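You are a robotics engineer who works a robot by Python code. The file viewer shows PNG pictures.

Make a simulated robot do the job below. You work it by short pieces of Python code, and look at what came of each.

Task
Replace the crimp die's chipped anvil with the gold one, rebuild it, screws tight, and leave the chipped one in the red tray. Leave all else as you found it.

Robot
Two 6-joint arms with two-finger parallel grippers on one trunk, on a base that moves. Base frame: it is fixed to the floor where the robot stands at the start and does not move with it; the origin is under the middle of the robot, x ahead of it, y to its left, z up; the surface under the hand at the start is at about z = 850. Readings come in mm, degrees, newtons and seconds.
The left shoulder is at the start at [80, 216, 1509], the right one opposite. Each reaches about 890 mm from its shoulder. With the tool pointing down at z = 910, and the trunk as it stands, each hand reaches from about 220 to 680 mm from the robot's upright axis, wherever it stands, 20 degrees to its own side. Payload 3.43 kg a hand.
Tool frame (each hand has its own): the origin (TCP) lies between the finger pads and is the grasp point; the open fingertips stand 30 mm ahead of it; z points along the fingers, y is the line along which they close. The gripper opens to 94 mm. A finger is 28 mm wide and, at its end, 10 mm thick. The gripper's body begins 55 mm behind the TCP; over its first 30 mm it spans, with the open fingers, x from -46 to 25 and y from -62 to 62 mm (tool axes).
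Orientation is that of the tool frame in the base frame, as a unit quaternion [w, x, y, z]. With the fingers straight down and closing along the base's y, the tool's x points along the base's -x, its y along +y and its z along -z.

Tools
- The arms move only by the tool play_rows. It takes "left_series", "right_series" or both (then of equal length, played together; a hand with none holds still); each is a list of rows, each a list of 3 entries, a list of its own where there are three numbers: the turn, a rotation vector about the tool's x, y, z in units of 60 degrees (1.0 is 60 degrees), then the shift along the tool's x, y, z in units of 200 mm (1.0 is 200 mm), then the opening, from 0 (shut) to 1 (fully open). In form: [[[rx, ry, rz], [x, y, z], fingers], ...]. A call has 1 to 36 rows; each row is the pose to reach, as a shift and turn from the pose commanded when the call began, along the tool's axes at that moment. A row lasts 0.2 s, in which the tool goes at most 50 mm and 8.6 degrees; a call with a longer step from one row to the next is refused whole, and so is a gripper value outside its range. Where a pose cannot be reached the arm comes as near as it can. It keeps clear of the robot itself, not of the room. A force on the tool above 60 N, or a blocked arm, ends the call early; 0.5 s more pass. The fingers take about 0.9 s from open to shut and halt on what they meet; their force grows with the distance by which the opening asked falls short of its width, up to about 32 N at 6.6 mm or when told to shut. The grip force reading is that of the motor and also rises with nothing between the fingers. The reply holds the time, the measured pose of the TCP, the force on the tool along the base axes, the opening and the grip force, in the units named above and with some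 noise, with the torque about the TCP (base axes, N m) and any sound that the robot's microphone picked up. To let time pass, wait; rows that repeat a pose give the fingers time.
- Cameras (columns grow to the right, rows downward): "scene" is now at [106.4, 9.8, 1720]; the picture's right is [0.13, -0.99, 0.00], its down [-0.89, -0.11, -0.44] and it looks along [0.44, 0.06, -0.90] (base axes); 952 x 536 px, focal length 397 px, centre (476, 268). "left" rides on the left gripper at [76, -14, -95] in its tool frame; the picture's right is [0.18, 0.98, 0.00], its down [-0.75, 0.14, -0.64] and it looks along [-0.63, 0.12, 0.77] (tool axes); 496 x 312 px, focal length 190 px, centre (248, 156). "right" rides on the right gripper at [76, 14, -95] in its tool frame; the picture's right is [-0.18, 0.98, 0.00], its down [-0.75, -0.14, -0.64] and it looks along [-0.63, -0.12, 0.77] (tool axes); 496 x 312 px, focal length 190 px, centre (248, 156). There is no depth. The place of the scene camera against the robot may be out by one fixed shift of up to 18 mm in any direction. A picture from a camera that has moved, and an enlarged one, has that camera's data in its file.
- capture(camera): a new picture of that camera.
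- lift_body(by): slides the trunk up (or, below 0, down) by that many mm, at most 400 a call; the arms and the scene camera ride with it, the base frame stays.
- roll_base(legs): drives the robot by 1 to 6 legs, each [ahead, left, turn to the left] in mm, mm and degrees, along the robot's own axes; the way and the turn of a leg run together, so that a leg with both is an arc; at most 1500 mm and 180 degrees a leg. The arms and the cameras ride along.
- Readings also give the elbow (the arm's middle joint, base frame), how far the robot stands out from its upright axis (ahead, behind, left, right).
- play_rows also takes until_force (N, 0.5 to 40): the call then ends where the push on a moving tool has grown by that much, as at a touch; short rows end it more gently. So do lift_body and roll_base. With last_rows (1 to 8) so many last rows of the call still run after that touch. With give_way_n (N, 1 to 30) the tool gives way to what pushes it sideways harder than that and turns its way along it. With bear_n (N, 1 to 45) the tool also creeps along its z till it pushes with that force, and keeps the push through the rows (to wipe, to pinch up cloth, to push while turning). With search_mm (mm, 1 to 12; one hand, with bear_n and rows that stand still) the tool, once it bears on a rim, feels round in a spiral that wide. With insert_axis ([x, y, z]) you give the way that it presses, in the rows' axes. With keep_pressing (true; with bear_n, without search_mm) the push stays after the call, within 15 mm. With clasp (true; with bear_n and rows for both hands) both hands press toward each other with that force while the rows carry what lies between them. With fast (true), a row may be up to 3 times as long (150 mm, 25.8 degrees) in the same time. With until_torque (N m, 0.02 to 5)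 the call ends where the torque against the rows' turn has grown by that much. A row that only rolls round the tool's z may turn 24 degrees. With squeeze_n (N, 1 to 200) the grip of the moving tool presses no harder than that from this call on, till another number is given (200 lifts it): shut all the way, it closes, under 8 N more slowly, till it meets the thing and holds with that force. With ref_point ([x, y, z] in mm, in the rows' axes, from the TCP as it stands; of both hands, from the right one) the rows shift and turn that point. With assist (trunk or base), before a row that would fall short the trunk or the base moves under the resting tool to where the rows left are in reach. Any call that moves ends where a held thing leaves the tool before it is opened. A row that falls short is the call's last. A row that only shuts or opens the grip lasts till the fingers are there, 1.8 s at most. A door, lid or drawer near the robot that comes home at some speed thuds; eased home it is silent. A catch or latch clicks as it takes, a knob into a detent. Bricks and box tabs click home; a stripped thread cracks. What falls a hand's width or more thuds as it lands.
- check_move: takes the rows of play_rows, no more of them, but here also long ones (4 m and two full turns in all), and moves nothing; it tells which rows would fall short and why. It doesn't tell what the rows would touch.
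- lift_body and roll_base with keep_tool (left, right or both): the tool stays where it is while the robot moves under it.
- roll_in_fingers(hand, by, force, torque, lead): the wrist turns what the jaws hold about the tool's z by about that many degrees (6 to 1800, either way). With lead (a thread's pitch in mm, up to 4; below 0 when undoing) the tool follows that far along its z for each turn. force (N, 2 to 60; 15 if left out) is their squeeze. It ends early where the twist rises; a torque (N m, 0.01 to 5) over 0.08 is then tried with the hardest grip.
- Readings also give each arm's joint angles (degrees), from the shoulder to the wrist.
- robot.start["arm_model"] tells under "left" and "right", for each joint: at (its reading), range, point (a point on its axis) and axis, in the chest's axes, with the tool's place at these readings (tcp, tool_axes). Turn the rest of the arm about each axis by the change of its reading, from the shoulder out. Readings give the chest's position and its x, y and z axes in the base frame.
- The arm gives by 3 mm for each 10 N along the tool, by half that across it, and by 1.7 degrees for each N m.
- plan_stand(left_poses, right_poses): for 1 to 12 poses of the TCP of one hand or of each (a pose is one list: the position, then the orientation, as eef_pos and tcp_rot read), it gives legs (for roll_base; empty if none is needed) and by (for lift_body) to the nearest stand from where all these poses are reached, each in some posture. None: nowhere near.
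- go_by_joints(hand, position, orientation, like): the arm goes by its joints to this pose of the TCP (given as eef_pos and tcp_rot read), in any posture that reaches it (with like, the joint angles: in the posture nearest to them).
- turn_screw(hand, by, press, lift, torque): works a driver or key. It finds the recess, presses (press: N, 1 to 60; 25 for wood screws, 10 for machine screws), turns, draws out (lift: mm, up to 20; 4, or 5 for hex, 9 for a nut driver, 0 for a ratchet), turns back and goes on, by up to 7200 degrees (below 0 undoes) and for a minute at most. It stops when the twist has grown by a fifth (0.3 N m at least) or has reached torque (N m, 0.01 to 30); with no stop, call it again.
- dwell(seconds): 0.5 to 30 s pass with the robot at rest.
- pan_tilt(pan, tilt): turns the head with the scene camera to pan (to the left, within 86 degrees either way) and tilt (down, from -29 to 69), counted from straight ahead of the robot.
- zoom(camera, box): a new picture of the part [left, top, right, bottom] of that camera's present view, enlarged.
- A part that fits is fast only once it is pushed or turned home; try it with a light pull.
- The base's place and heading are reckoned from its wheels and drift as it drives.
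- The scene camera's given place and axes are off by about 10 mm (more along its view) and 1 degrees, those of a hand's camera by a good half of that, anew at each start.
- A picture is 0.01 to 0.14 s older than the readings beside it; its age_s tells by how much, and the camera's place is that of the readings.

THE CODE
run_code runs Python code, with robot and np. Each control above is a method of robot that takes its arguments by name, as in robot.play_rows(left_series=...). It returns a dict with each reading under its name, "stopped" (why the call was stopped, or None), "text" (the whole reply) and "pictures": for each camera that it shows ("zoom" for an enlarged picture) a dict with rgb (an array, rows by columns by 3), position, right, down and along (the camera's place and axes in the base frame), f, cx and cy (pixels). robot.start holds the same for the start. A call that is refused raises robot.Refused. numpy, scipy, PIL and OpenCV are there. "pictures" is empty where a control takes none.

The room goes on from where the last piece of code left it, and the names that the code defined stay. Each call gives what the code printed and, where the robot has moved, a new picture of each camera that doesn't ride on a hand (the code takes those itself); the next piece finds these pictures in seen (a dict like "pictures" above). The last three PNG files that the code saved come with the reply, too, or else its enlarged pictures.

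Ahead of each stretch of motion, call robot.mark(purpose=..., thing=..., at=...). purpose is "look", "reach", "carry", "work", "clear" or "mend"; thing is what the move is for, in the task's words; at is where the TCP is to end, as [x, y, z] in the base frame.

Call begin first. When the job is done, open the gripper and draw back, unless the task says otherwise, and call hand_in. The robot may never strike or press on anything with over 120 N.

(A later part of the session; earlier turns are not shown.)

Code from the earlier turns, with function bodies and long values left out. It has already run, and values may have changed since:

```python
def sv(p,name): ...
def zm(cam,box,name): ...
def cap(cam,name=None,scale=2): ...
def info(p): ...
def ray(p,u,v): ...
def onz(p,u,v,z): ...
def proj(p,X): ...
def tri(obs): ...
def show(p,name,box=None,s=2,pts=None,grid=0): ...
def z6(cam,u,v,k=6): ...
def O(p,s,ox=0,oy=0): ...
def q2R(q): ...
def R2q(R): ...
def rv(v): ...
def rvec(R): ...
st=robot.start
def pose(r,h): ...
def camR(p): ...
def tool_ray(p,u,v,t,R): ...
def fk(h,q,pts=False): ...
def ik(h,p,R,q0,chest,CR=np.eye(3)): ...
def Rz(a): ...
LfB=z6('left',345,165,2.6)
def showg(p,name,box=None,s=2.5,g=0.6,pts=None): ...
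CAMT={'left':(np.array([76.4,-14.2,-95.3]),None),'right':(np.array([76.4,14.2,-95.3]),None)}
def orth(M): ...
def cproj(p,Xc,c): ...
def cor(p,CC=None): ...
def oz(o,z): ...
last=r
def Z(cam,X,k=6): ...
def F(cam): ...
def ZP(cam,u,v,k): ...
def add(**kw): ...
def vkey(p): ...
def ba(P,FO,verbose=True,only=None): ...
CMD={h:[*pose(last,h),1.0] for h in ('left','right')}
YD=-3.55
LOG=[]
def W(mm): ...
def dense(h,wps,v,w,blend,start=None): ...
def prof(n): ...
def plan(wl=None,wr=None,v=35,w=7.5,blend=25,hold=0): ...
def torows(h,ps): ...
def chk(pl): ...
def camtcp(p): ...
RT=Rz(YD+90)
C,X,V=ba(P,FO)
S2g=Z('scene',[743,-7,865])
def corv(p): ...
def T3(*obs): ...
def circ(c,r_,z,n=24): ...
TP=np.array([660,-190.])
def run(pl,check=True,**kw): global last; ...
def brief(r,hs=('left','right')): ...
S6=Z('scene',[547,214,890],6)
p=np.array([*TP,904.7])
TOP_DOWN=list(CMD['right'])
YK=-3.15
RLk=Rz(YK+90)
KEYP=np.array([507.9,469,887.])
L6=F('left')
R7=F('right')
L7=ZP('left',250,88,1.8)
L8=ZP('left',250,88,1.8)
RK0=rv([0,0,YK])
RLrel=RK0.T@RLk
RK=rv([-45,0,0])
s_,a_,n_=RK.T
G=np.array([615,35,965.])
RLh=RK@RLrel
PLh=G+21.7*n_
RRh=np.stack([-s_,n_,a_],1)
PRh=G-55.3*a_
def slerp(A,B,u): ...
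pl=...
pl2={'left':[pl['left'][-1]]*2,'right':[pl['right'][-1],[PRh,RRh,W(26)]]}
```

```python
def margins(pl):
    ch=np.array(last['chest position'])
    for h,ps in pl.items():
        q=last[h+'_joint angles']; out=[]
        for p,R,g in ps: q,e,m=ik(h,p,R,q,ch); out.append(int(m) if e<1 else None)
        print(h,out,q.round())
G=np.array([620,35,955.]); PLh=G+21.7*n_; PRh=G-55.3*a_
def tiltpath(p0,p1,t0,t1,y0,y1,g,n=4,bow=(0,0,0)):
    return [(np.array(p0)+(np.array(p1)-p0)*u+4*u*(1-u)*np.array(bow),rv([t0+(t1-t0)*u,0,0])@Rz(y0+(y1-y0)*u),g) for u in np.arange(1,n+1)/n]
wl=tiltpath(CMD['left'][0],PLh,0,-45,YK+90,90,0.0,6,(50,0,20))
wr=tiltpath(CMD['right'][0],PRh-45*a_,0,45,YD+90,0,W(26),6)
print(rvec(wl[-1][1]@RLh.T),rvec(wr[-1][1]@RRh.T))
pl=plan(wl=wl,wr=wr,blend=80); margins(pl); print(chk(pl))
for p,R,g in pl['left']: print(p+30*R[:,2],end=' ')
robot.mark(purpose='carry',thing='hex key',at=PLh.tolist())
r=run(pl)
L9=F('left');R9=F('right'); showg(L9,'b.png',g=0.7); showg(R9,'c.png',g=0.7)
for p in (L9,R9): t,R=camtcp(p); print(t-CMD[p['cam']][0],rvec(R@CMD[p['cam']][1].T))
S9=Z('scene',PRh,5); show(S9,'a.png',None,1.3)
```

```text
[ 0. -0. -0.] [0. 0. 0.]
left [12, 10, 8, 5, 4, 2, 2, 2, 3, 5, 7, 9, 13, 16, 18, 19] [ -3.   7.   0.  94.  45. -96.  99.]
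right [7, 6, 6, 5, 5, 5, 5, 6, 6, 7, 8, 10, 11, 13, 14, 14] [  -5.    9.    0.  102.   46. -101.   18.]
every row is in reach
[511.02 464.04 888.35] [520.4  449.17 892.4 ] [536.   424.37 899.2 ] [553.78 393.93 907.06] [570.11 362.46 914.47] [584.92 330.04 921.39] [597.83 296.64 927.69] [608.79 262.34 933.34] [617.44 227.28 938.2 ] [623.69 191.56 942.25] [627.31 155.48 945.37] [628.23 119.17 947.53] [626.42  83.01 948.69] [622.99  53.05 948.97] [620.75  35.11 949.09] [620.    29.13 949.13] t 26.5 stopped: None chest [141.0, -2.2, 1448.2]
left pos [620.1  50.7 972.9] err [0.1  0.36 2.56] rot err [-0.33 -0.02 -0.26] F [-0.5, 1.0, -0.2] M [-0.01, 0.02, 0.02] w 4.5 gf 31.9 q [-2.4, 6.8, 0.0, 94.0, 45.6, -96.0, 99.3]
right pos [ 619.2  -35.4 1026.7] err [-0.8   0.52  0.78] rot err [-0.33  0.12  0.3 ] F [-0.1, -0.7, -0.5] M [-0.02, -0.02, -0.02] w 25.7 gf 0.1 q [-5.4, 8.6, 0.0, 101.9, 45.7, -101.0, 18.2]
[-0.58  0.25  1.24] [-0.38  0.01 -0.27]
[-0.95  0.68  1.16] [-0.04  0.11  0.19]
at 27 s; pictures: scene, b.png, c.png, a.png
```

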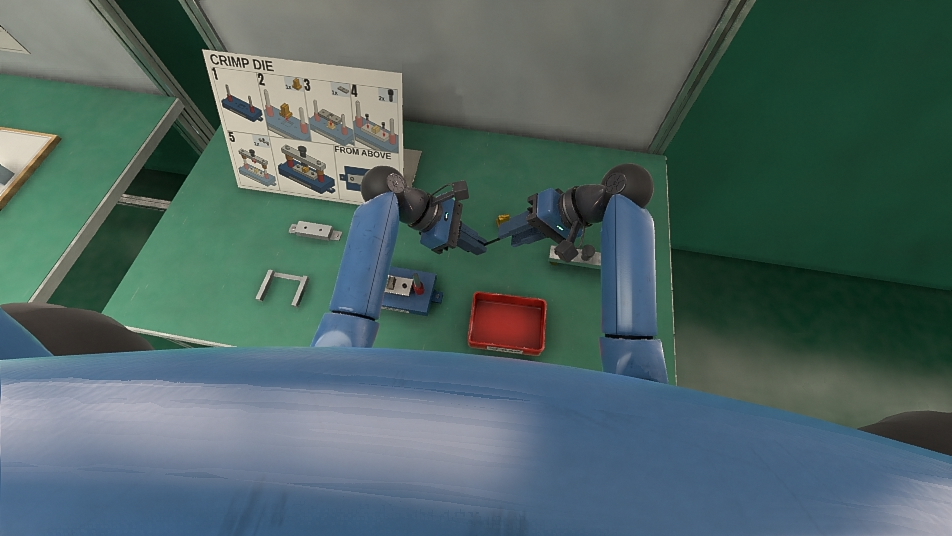

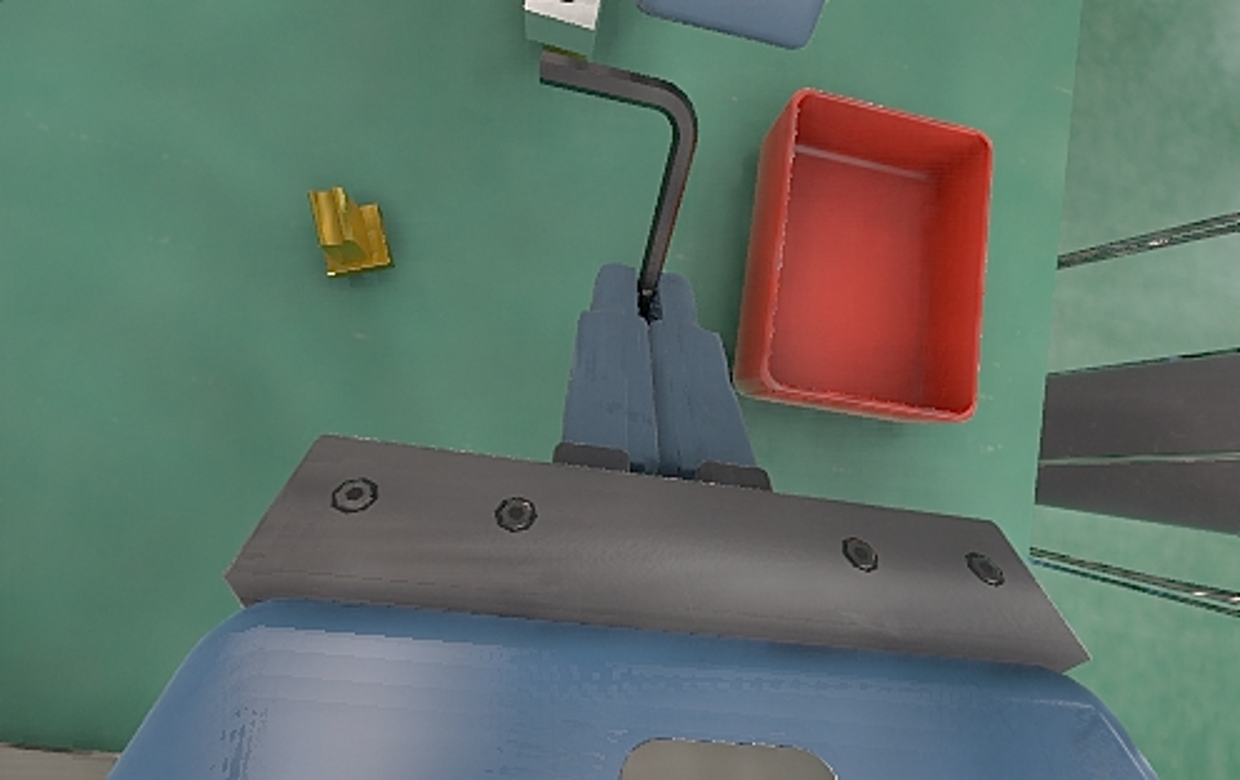

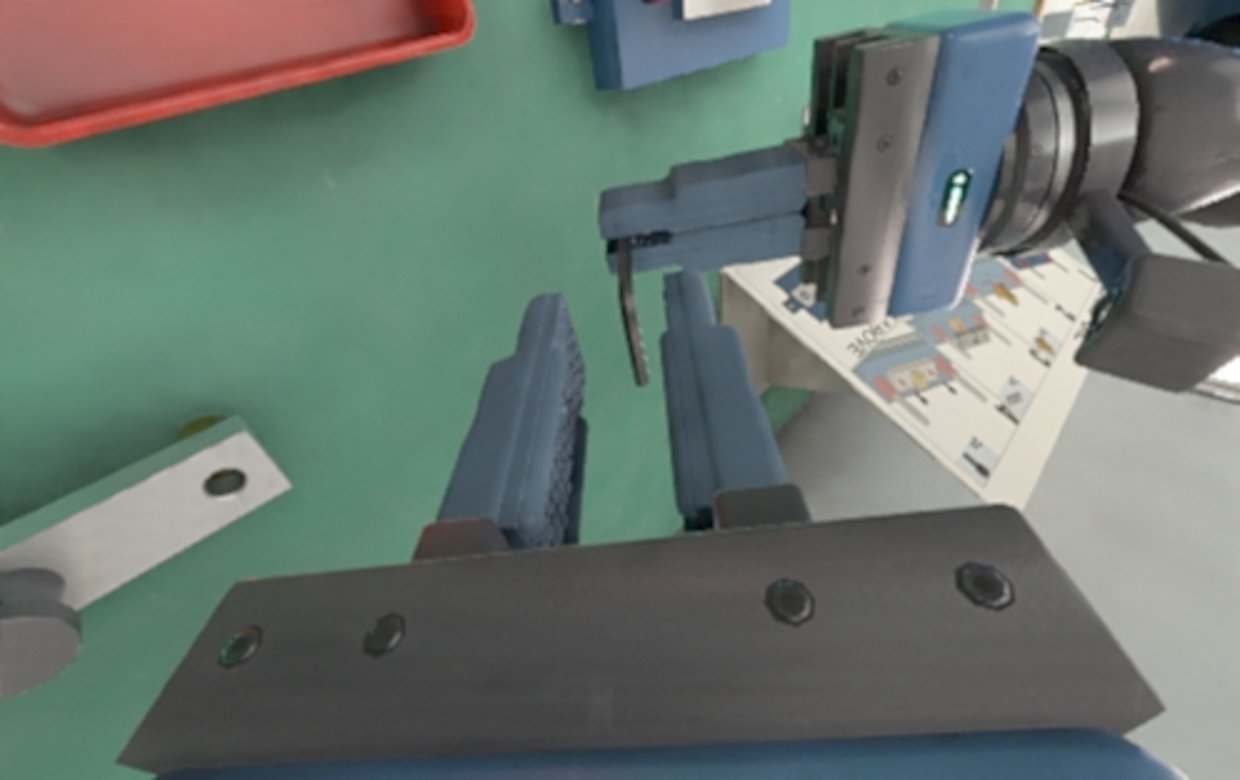

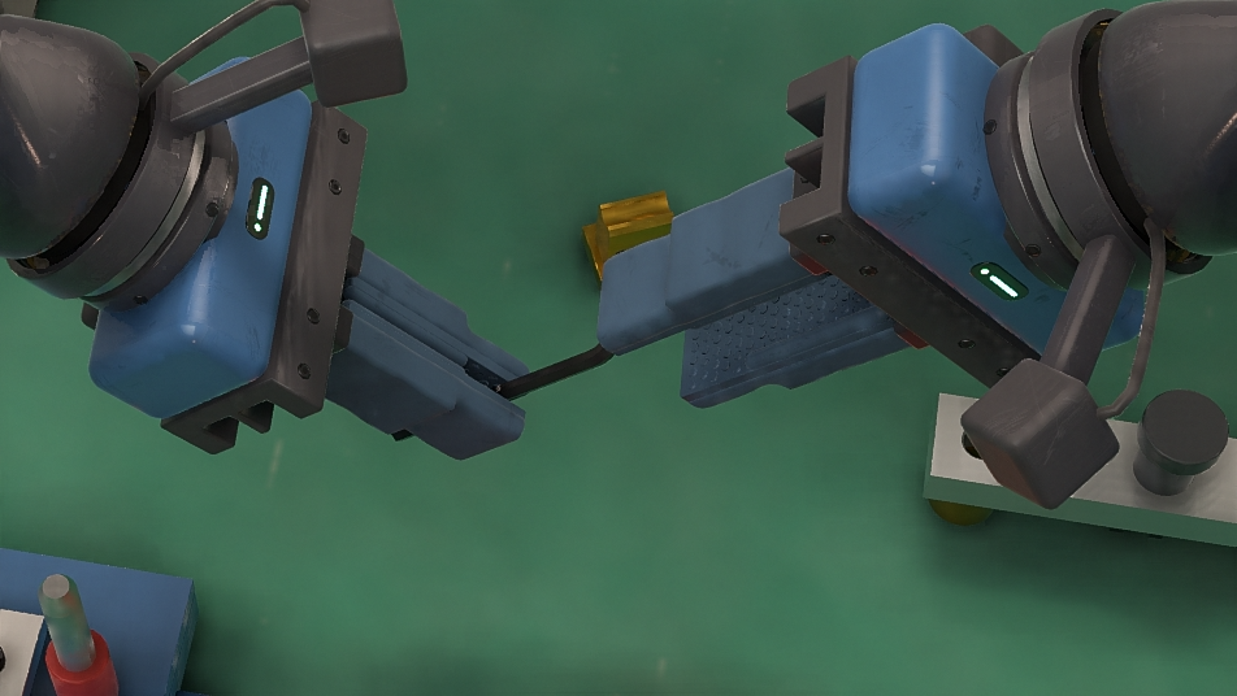

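```python
def toolcam(p):
    """calibrated camera expressed in its own hand's tool frame"""
    t,R=CAMT[p['cam']]; q=dict(p); q['position']=t.copy(); q['right'],q['down'],q['along']=R.T; return cor(q)
R9z=ZP('right',252,122,3.2); L9z=ZP('left',275,62,2.4)
ax=np.array([[0,0,z] for z in (47,60,70,80,90)]+[[-15,0,47],[-32,0,47]])
showg(R9z,'a.png',g=0.6,pts=proj(toolcam(R9z),ax))
tR,RR_=camtcp(R9)
fin=np.array([[13.6,-13.5,30],[-13.6,-13.5,30]])
showg(L9z,'b.png',g=0.7,pts=proj(cor(L9z),np.r_[ax+[0,2.5,0],fin]@RR_.T+tR))
L9g=Z('left',[744,-7,865]); showg(L9g,'c.png',g=0.7,pts=[proj(cor(L9g),X[k]) for k in X])
print(chk(plan(wr=[(PRh,RRh,W(26))],v=20)))
```

```text
every row is in reach
at 27 s; pictures: scene, a.png, b.png, c.png
```

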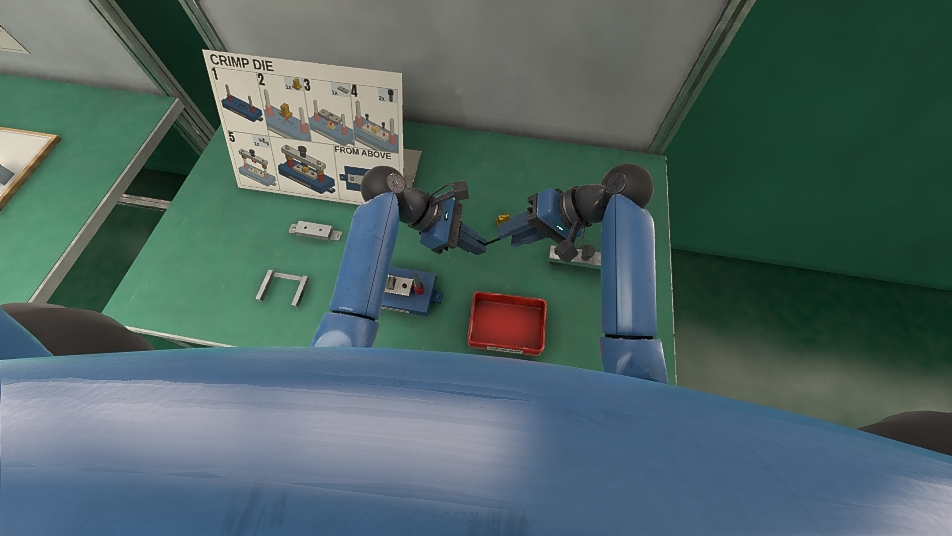

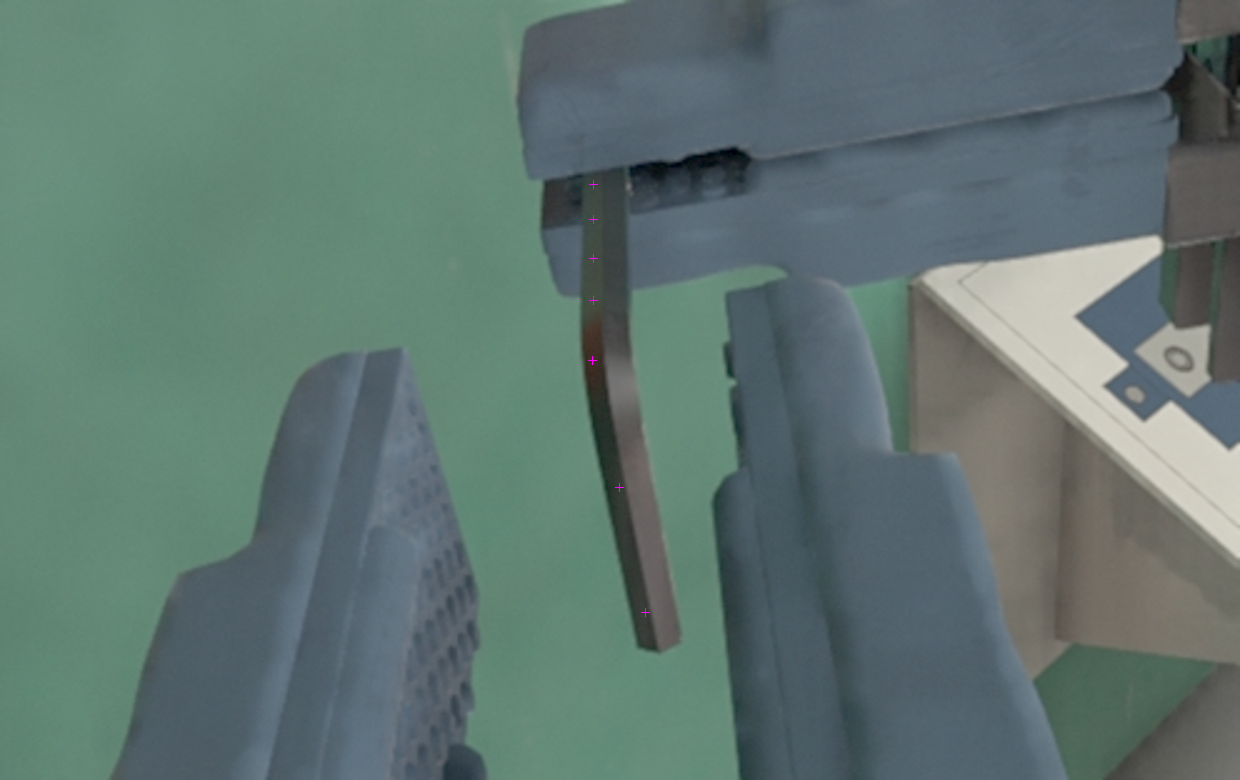

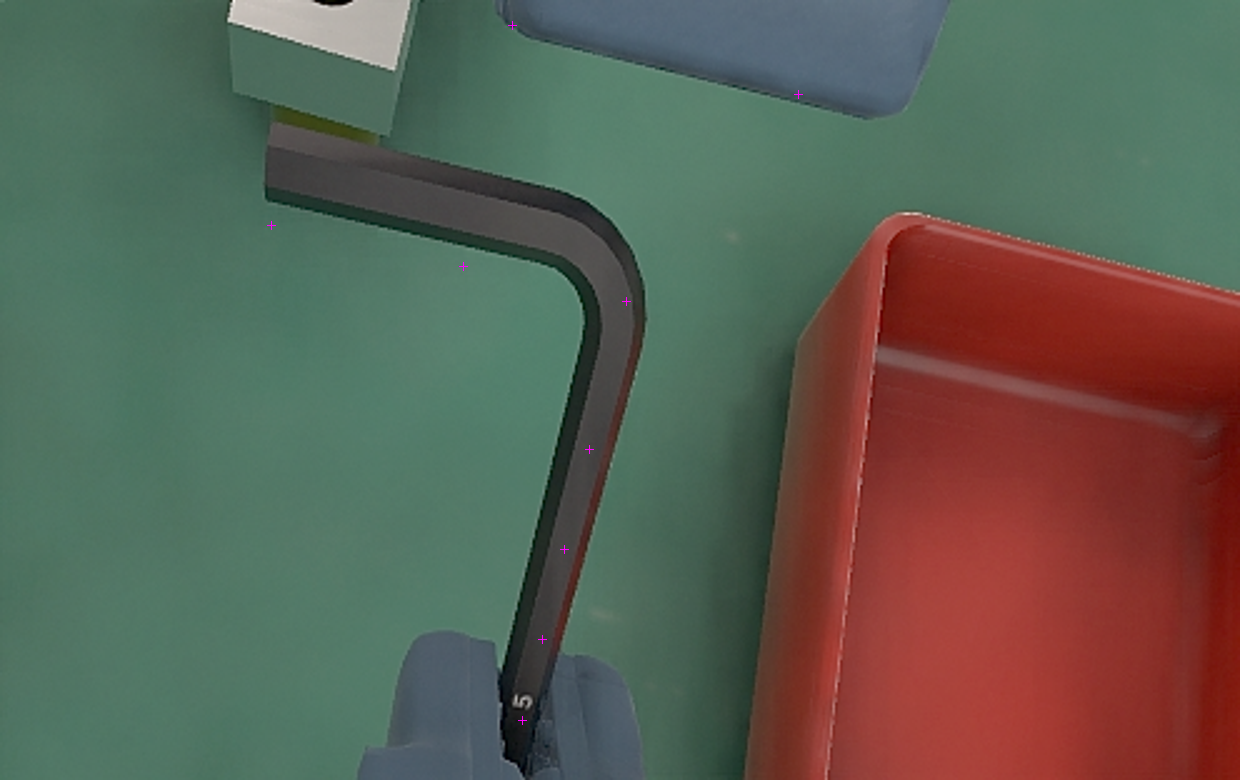

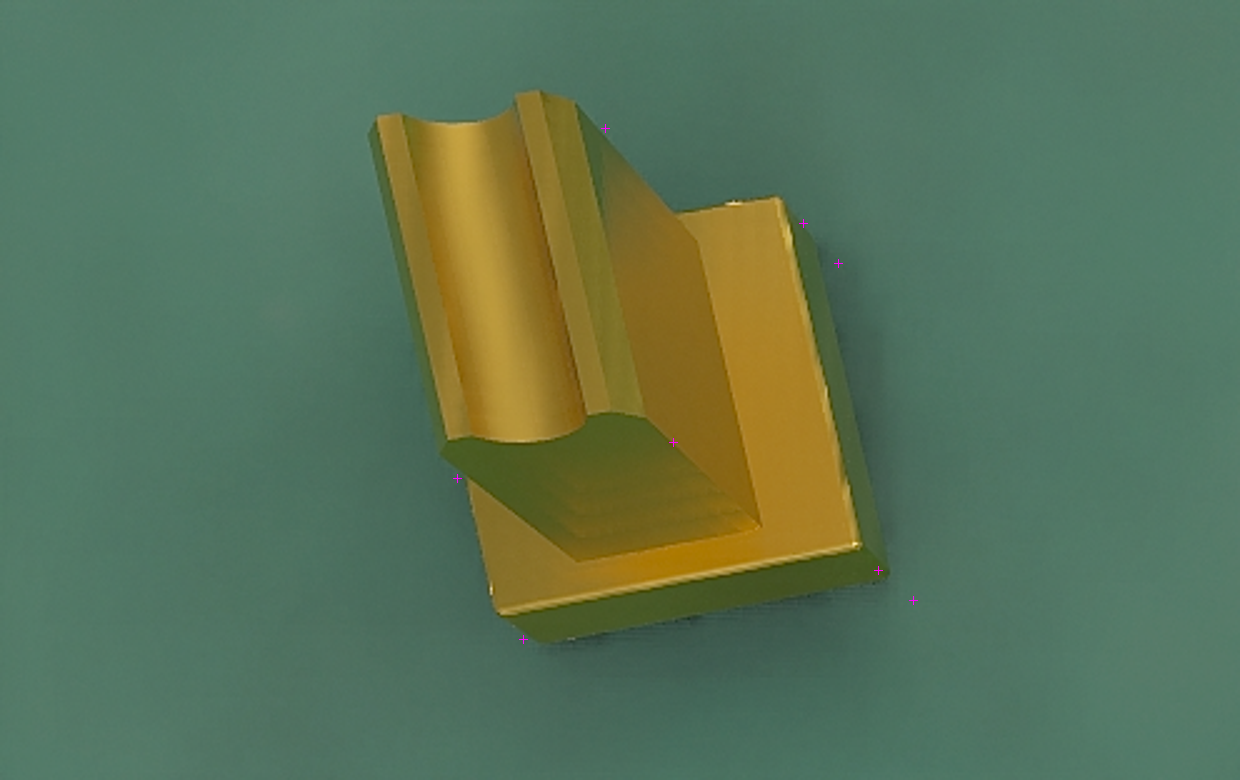

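```python
g9=O(L9g,2.5); sg=O(S2g,6,376,198)
add(g_t1=[g9(859,545),sg(443,697)],g_t0=[g9(780,197),sg(874,601)],g_t2=[g9(497,614),sg(320,357)],g_b1=g9(891,573),g_s1=[g9(646,418),sg(473,417)],g_s0=[g9(575,101),sg(832,336)],g_s2=g9(440,454))
PRh2=PRh+1.2*n_
robot.mark(purpose='reach',thing='hex key',at=PRh2.tolist())
pl=plan(wr=[(PRh2,RRh,W(20))],v=20); pl['right']+=[[PRh2,RRh,0.0]]
r=run(pl); brief(r,('left',))
HO={h:list(CMD[h]) for h in CMD}
R10=ZP('right',252,135,2.4); L10=ZP('left',275,62,2.0); showg(R10,'a.png',g=0.6); showg(L10,'b.png',g=0.7)
```

```text
t 28.3 stopped: None chest [141.0, -2.2, 1448.2]
right pos [618.1  -3.4 995. ] err [-1.9  -0.15  0.05] rot err [-0.18  0.15 -0.06] F [-0.7, -0.4, 0.4] M [0.01, 0.0, 0.01] w 8.1 gf 31.8 q [-10.0, 8.2, 0.0, 96.7, 44.1, -93.7, 17.6]
t 28.3 stopped: None chest [141.0, -2.2, 1448.2]
left pos [620.5  50.8 972.7] err [0.5  0.46 2.36] rot err [-0.33 -0.02 -0.26] F [-0.6, 0.0, 0.4] M [-0.02, 0.02, -0.01] w 4.5 gf 32.2 q [-2.4, 6.9, 0.0, 93.9, 45.6, -96.0, 99.2]
at 28 s; pictures: scene, a.png, b.png
```

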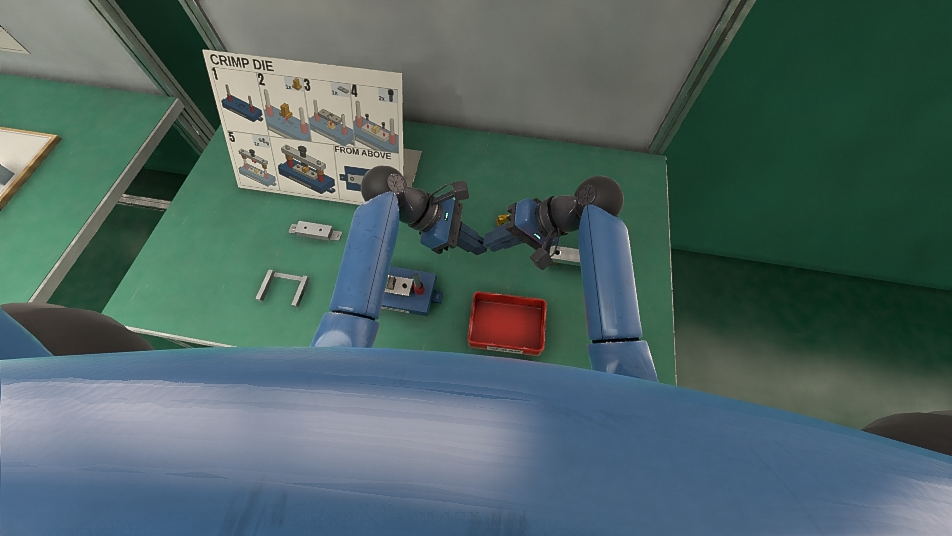

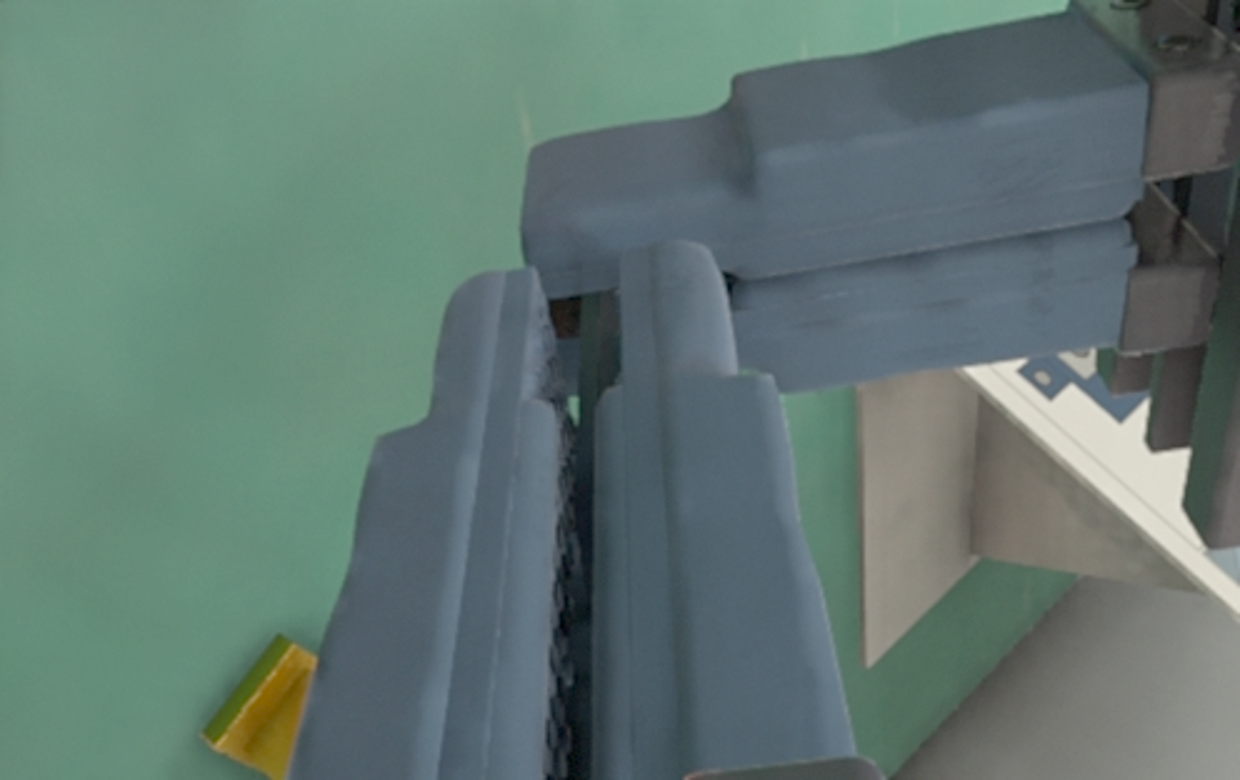

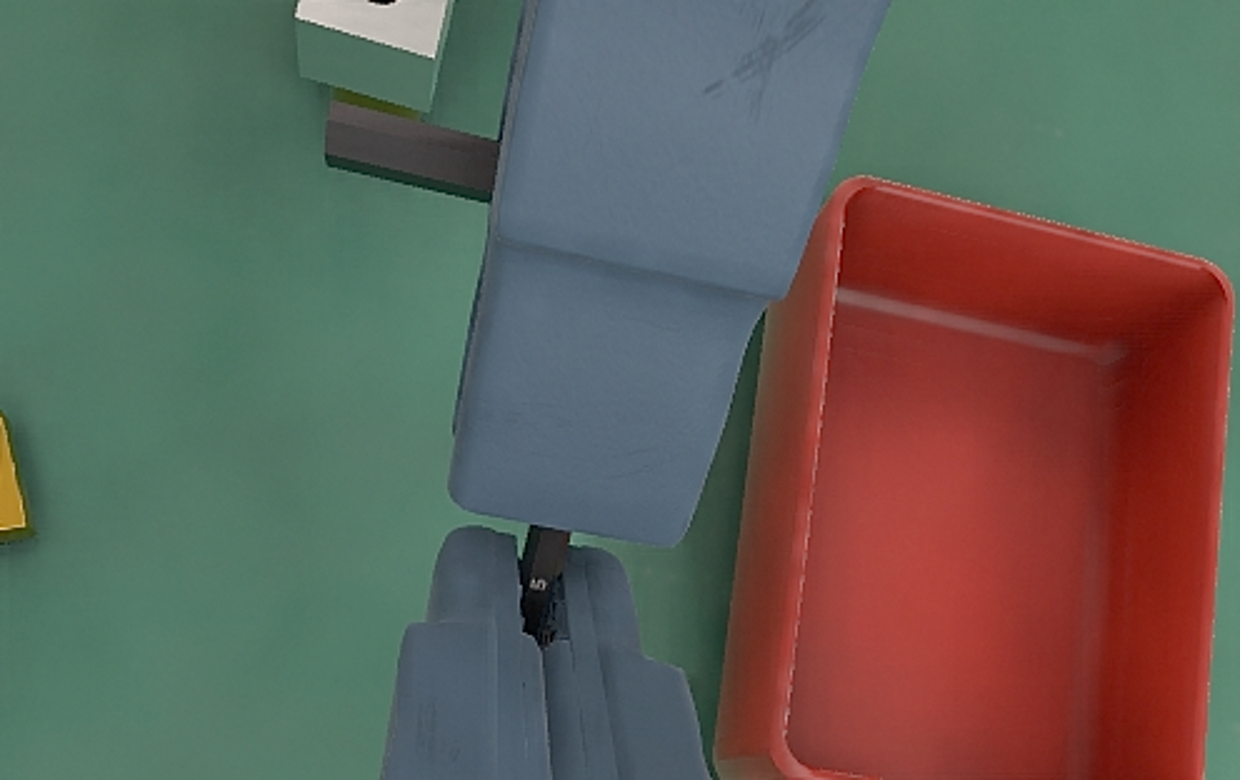

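```python
def onplane(p,u,v,ax,val):
    o,d=ray(p,u,v); return o+d*(val-o[ax])/d[ax]
tc=toolcam(R9z)
for uv in ((385,525),(735,472)): print([onplane(tc,uv[0]/2.5,uv[1]/2.5,0,x) for x in (13.5,12.5,11.5)])
print('tip',onplane(tc,404/2.5,348/2.5,0,13.56))
tc=toolcam(LfB)
print(onplane(tc,523/2.5,224/2.5,1,47.3),onplane(tc,425/2.5,388/2.5,1,47.),onplane(tc,411/2.5,408/2.5,0,-12),onplane(tc,483/2.5,607/2.5,0,-12))
# side view of left fingers from right cam
tc=toolcam(R9z); print([onplane(tc,u/2.5,v/2.5,2,86.5) for u,v in ((530,178),(742,150),(758,158),(545,228),(748,194))])
```

```text
[array([ 13.5 , -12.51,   3.16]), array([ 12.5 , -12.96,   4.69]), array([ 11.5 , -13.41,   6.22])]
[array([13.5 , 12.64,  2.96]), array([12.5 , 12.62,  4.48]), array([11.5 , 12.6 ,  6.01])]
tip [ 13.56 -13.75  29.59]
[11.88 47.3   6.04] [-11.1   47.     6.34] [-12.    44.97   3.59] [-12.    44.7  -23.62]
[array([ 3.63, -6.91, 86.5 ]), array([ 2.37, 17.91, 86.5 ]), array([ 1.09, 19.62, 86.5 ]), array([-2.74, -6.44, 86.5 ]), array([-3.01, 17.96, 86.5 ])]
at 28 s; pictures: none, as the robot has not moved
```

```python
PRh3=PRh2-11.0*a_
robot.mark(purpose='mend',thing='hex key',at=PRh3.tolist())
r=run({'right':[[PRh2,RRh,W(15)],[PRh2-5.5*a_,RRh,W(15)],[PRh3,RRh,W(15)],[PRh3,RRh,0.0]]}); brief(r,('left',))
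HO={h:list(CMD[h]) for h in CMD}
R10=ZP('right',252,135,2.4); L10=ZP('left',275,62,2.0); showg(R10,'a.png',g=0.6); showg(L10,'b.png',g=0.7)
```

```text
t 30.6 stopped: None chest [141.0, -2.2, 1448.2]
right pos [ 619.4  -11.3 1004.9] err [-0.6  -0.27  2.17] rot err [-0.18  0.26 -0.02] F [-0.6, 0.0, 0.0] M [0.01, 0.0, 0.0] w 4.4 gf 32.1 q [-8.8, 8.1, 0.0, 98.3, 44.5, -95.6, 18.0]
t 30.6 stopped: None chest [141.0, -2.2, 1448.2]
left pos [620.5  50.7 972.6] err [0.5  0.36 2.26] rot err [-0.26 -0.09 -0.22] F [-0.6, 0.7, -0.2] M [0.0, -0.03, -0.01] w 4.5 gf 32.2 q [-2.4, 6.8, 0.0, 93.9, 45.6, -95.9, 99.2]
at 31 s; pictures: scene, a.png, b.png
```

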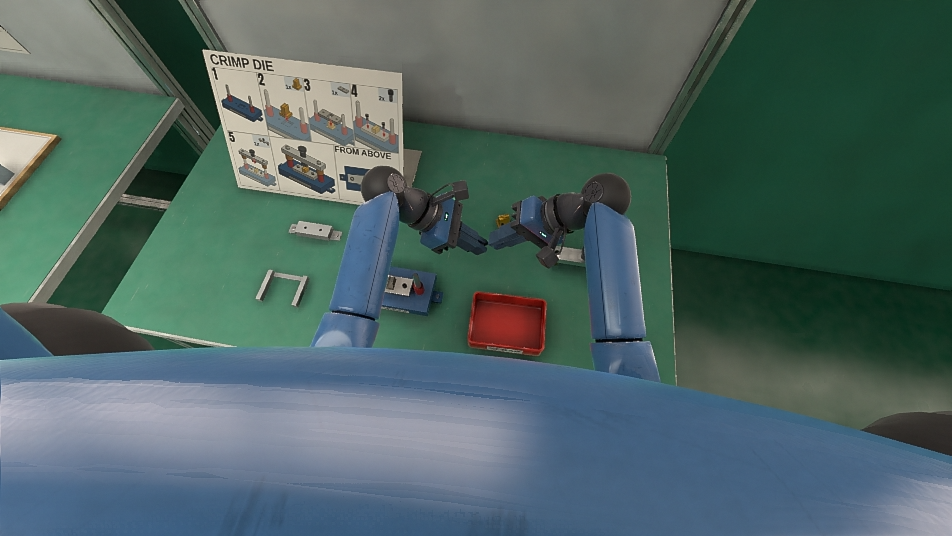

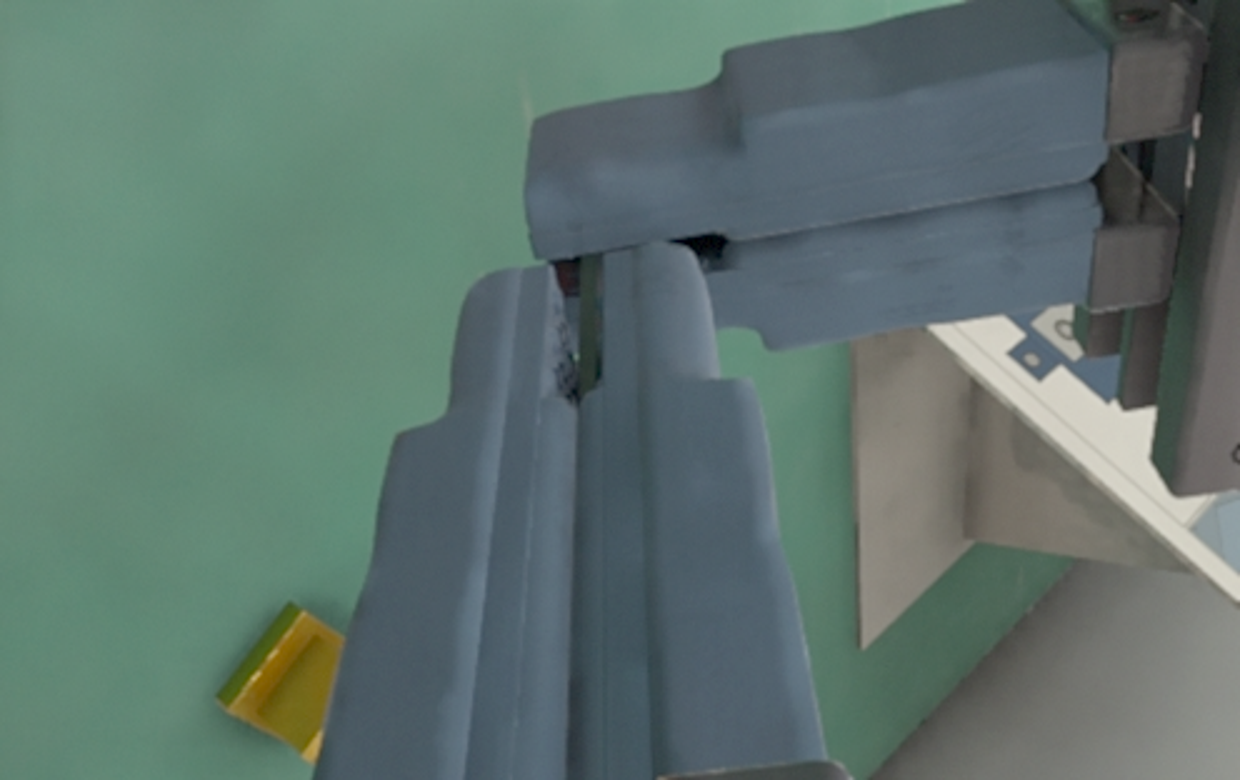

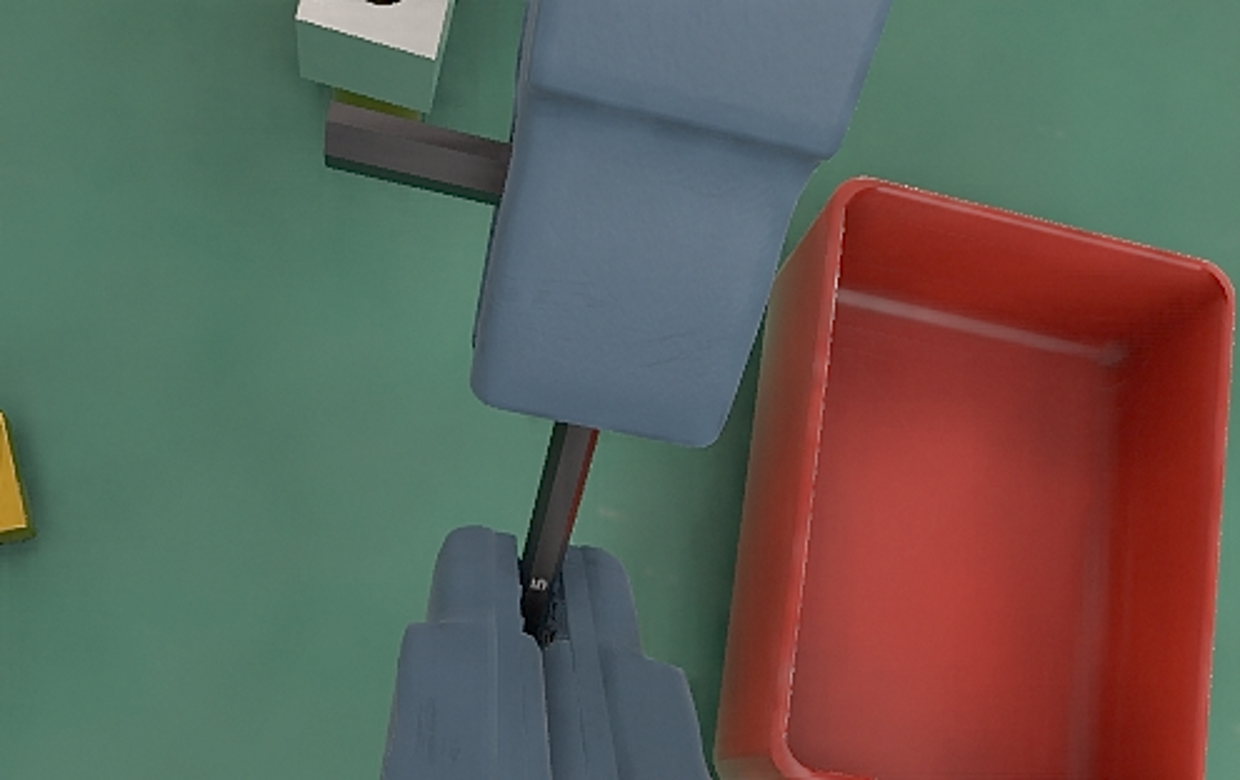

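```python
p=PRh3-1.6*a_
robot.mark(purpose='work',thing='hex key',at=p.tolist())
r=run({'right':[[p,RRh,0.0]]*3}); brief(r,('left',))
def fakecam(h,t,R):
    c,Rc=CAMT[h]; q=dict(cam=h,position=np.array(t)+R@c,f=189.8,cx=248,cy=156); q['right'],q['down'],q['along']=(R@Rc).T; return cor(q)
for T in ([530,440,935],[560,440,920],[600,430,930]):
  for yw in (-10,-20,-30,-40):
    c=fakecam('left',T,Rz(yw)); print(T,yw,c['position'],proj(c,X['scrR']),proj(c,X['scrL']),proj(c,X['scrR']+[0,0,60]))
```

```text
t 31.3 stopped: None chest [141.0, -2.2, 1448.2]
right pos [ 619.5  -11.8 1005.1] err [-0.5   0.36  1.24] rot err [-0.18  0.26 -0.02] F [0.0, 2.2, 0.1] M [0.01, 0.06, -0.04] w 4.3 gf 31.4 q [-8.8, 8.1, 0.0, 98.3, 44.6, -95.7, 17.9]
{'left_mean force': [0.39, -2.34, 0.61], 'right_mean force': [-0.66, 1.42, -0.1]}
t 31.3 stopped: None chest [141.0, -2.2, 1448.2]
left pos [620.6  50.3 972.8] err [ 0.6  -0.04  2.46] rot err [-0.41 -0.09 -0.22] F [-0.7, -1.7, 0.6] M [-0.05, 0.02, 0.05] w 4.5 gf 31.8 q [-2.4, 6.8, 0.0, 93.9, 45.6, -95.8, 99.3]
{'left_mean force': [0.39, -2.34, 0.61], 'right_mean force': [-0.66, 1.42, -0.1]}
[530, 440, 935] -10 [ 456.71  434.58 1031.3 ] [-42.37 125.26] [ 28.26 130.08] [-157.25  175.18]
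[530, 440, 935] -20 [ 456.89  447.39 1031.3 ] [  5.98 163.43] [ 59.37 159.56] [-71.31 215.81]
[530, 440, 935] -30 [ 459.28  459.97 1031.3 ] [ 47.48 190.92] [ 88.56 182.03] [ -6.58 242.43]
[530, 440, 935] -40 [ 463.82  471.95 1031.3 ] [ 84.09 211.04] [116.08 199.17] [ 45.47 260.7 ]
[560, 440, 920] -10 [ 486.71  434.58 1016.3 ] [-108.95   98.85] [-20.99 105.28] [-300.08  152.39]
[560, 440, 920] -20 [ 486.89  447.39 1016.3 ] [-45.4  149.25] [ 17.09 144.29] [-163.78  209.8 ]
[560, 440, 920] -30 [ 489.28  459.97 1016.3 ] [  6.15 184.06] [ 51.7  173.31] [-72.46 244.04]
[560, 440, 920] -40 [ 493.82  471.95 1016.3 ] [ 49.73 208.87] [ 83.46 195.14] [ -4.69 266.21]
[600, 430, 930] -10 [ 526.71  424.58 1026.3 ] [-146.49   28.91] [-44.38  37.91] [-412.29   49.36]
[600, 430, 930] -20 [ 526.89  437.39 1026.3 ] [-78.73  97.82] [-8.8  90.79] [-235.86  145.4 ]
[600, 430, 930] -30 [ 529.28  449.97 1026.3 ] [-24.06 144.81] [ 24.84 130.35] [-125.6   199.14]
[600, 430, 930] -40 [ 533.82  461.95 1026.3 ] [ 21.81 178.04] [ 56.35 160.24] [-47.46 232.69]
at 31 s; pictures: scene
```

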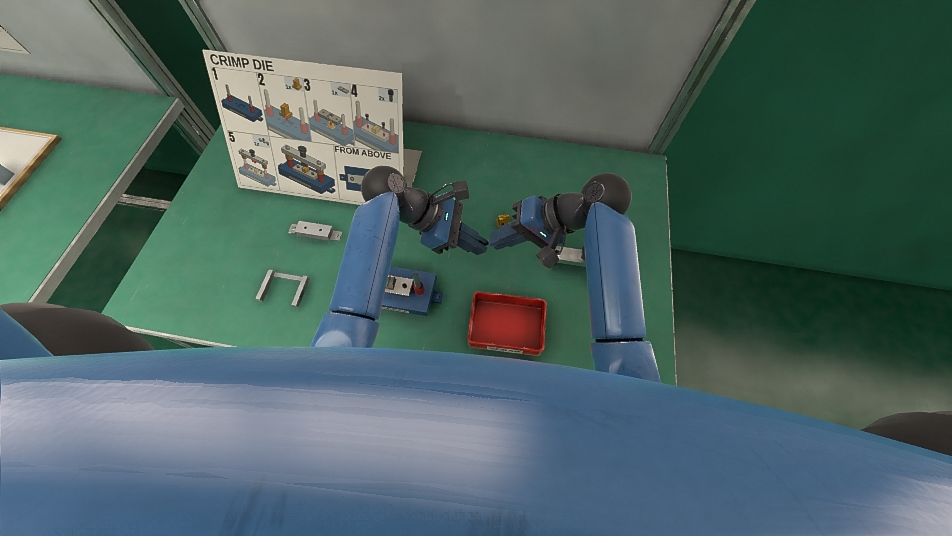

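```python
LW=np.array([530,440,935.])
robot.mark(purpose='clear',thing='hex key',at=LW.tolist())
pl=plan(wl=[(PLh+24*n_,RLh,W(24))],v=20); pl['left']=[[PLh,RLh,W(24)]]+pl['left']
r=run(pl); brief(r,('right',))
R11=ZP('right',252,85,4); L11=ZP('left',262,110,1.7); S11=Z('scene',G,6)
KL=101.0
ax=np.array([[0,0,z] for z in (40,55,70,85,KL)])
showg(R11,'a.png',g=0.7,pts=proj(toolcam(R11),ax))
tR,RR_=camtcp(R11)
showg(L11,'b.png',g=0.7,pts=proj(cor(L11),ax@RR_.T+tR))
show(S11,'c.png',[276,148,676,388],3,pts=proj(cor(S11),ax@RR_.T+tR))
```

```text
t 32.8 stopped: None chest [141.0, -2.0, 1448.2]
left pos [619.8  68.2 989.1] err [-0.2   0.89  1.79] rot err [-0.44 -0.06 -0.15] F [0.7, -0.9, -0.5] M [0.01, 0.0, 0.0] w 23.7 gf 0.1 q [0.1, 7.1, 0.0, 96.7, 46.2, -99.7, 99.8]
t 32.8 stopped: None chest [141.0, -2.0, 1448.2]
right pos [ 618.9  -12.1 1005.1] err [-1.1   0.06  1.24] rot err [-0.23  0.19 -0.17] F [-0.1, -0.1, -0.1] M [0.01, 0.02, -0.02] w 4.3 gf 32.4 q [-8.7, 8.2, 0.0, 98.4, 44.5, -95.8, 17.9]
at 33 s; pictures: scene, a.png, b.png, c.png
```

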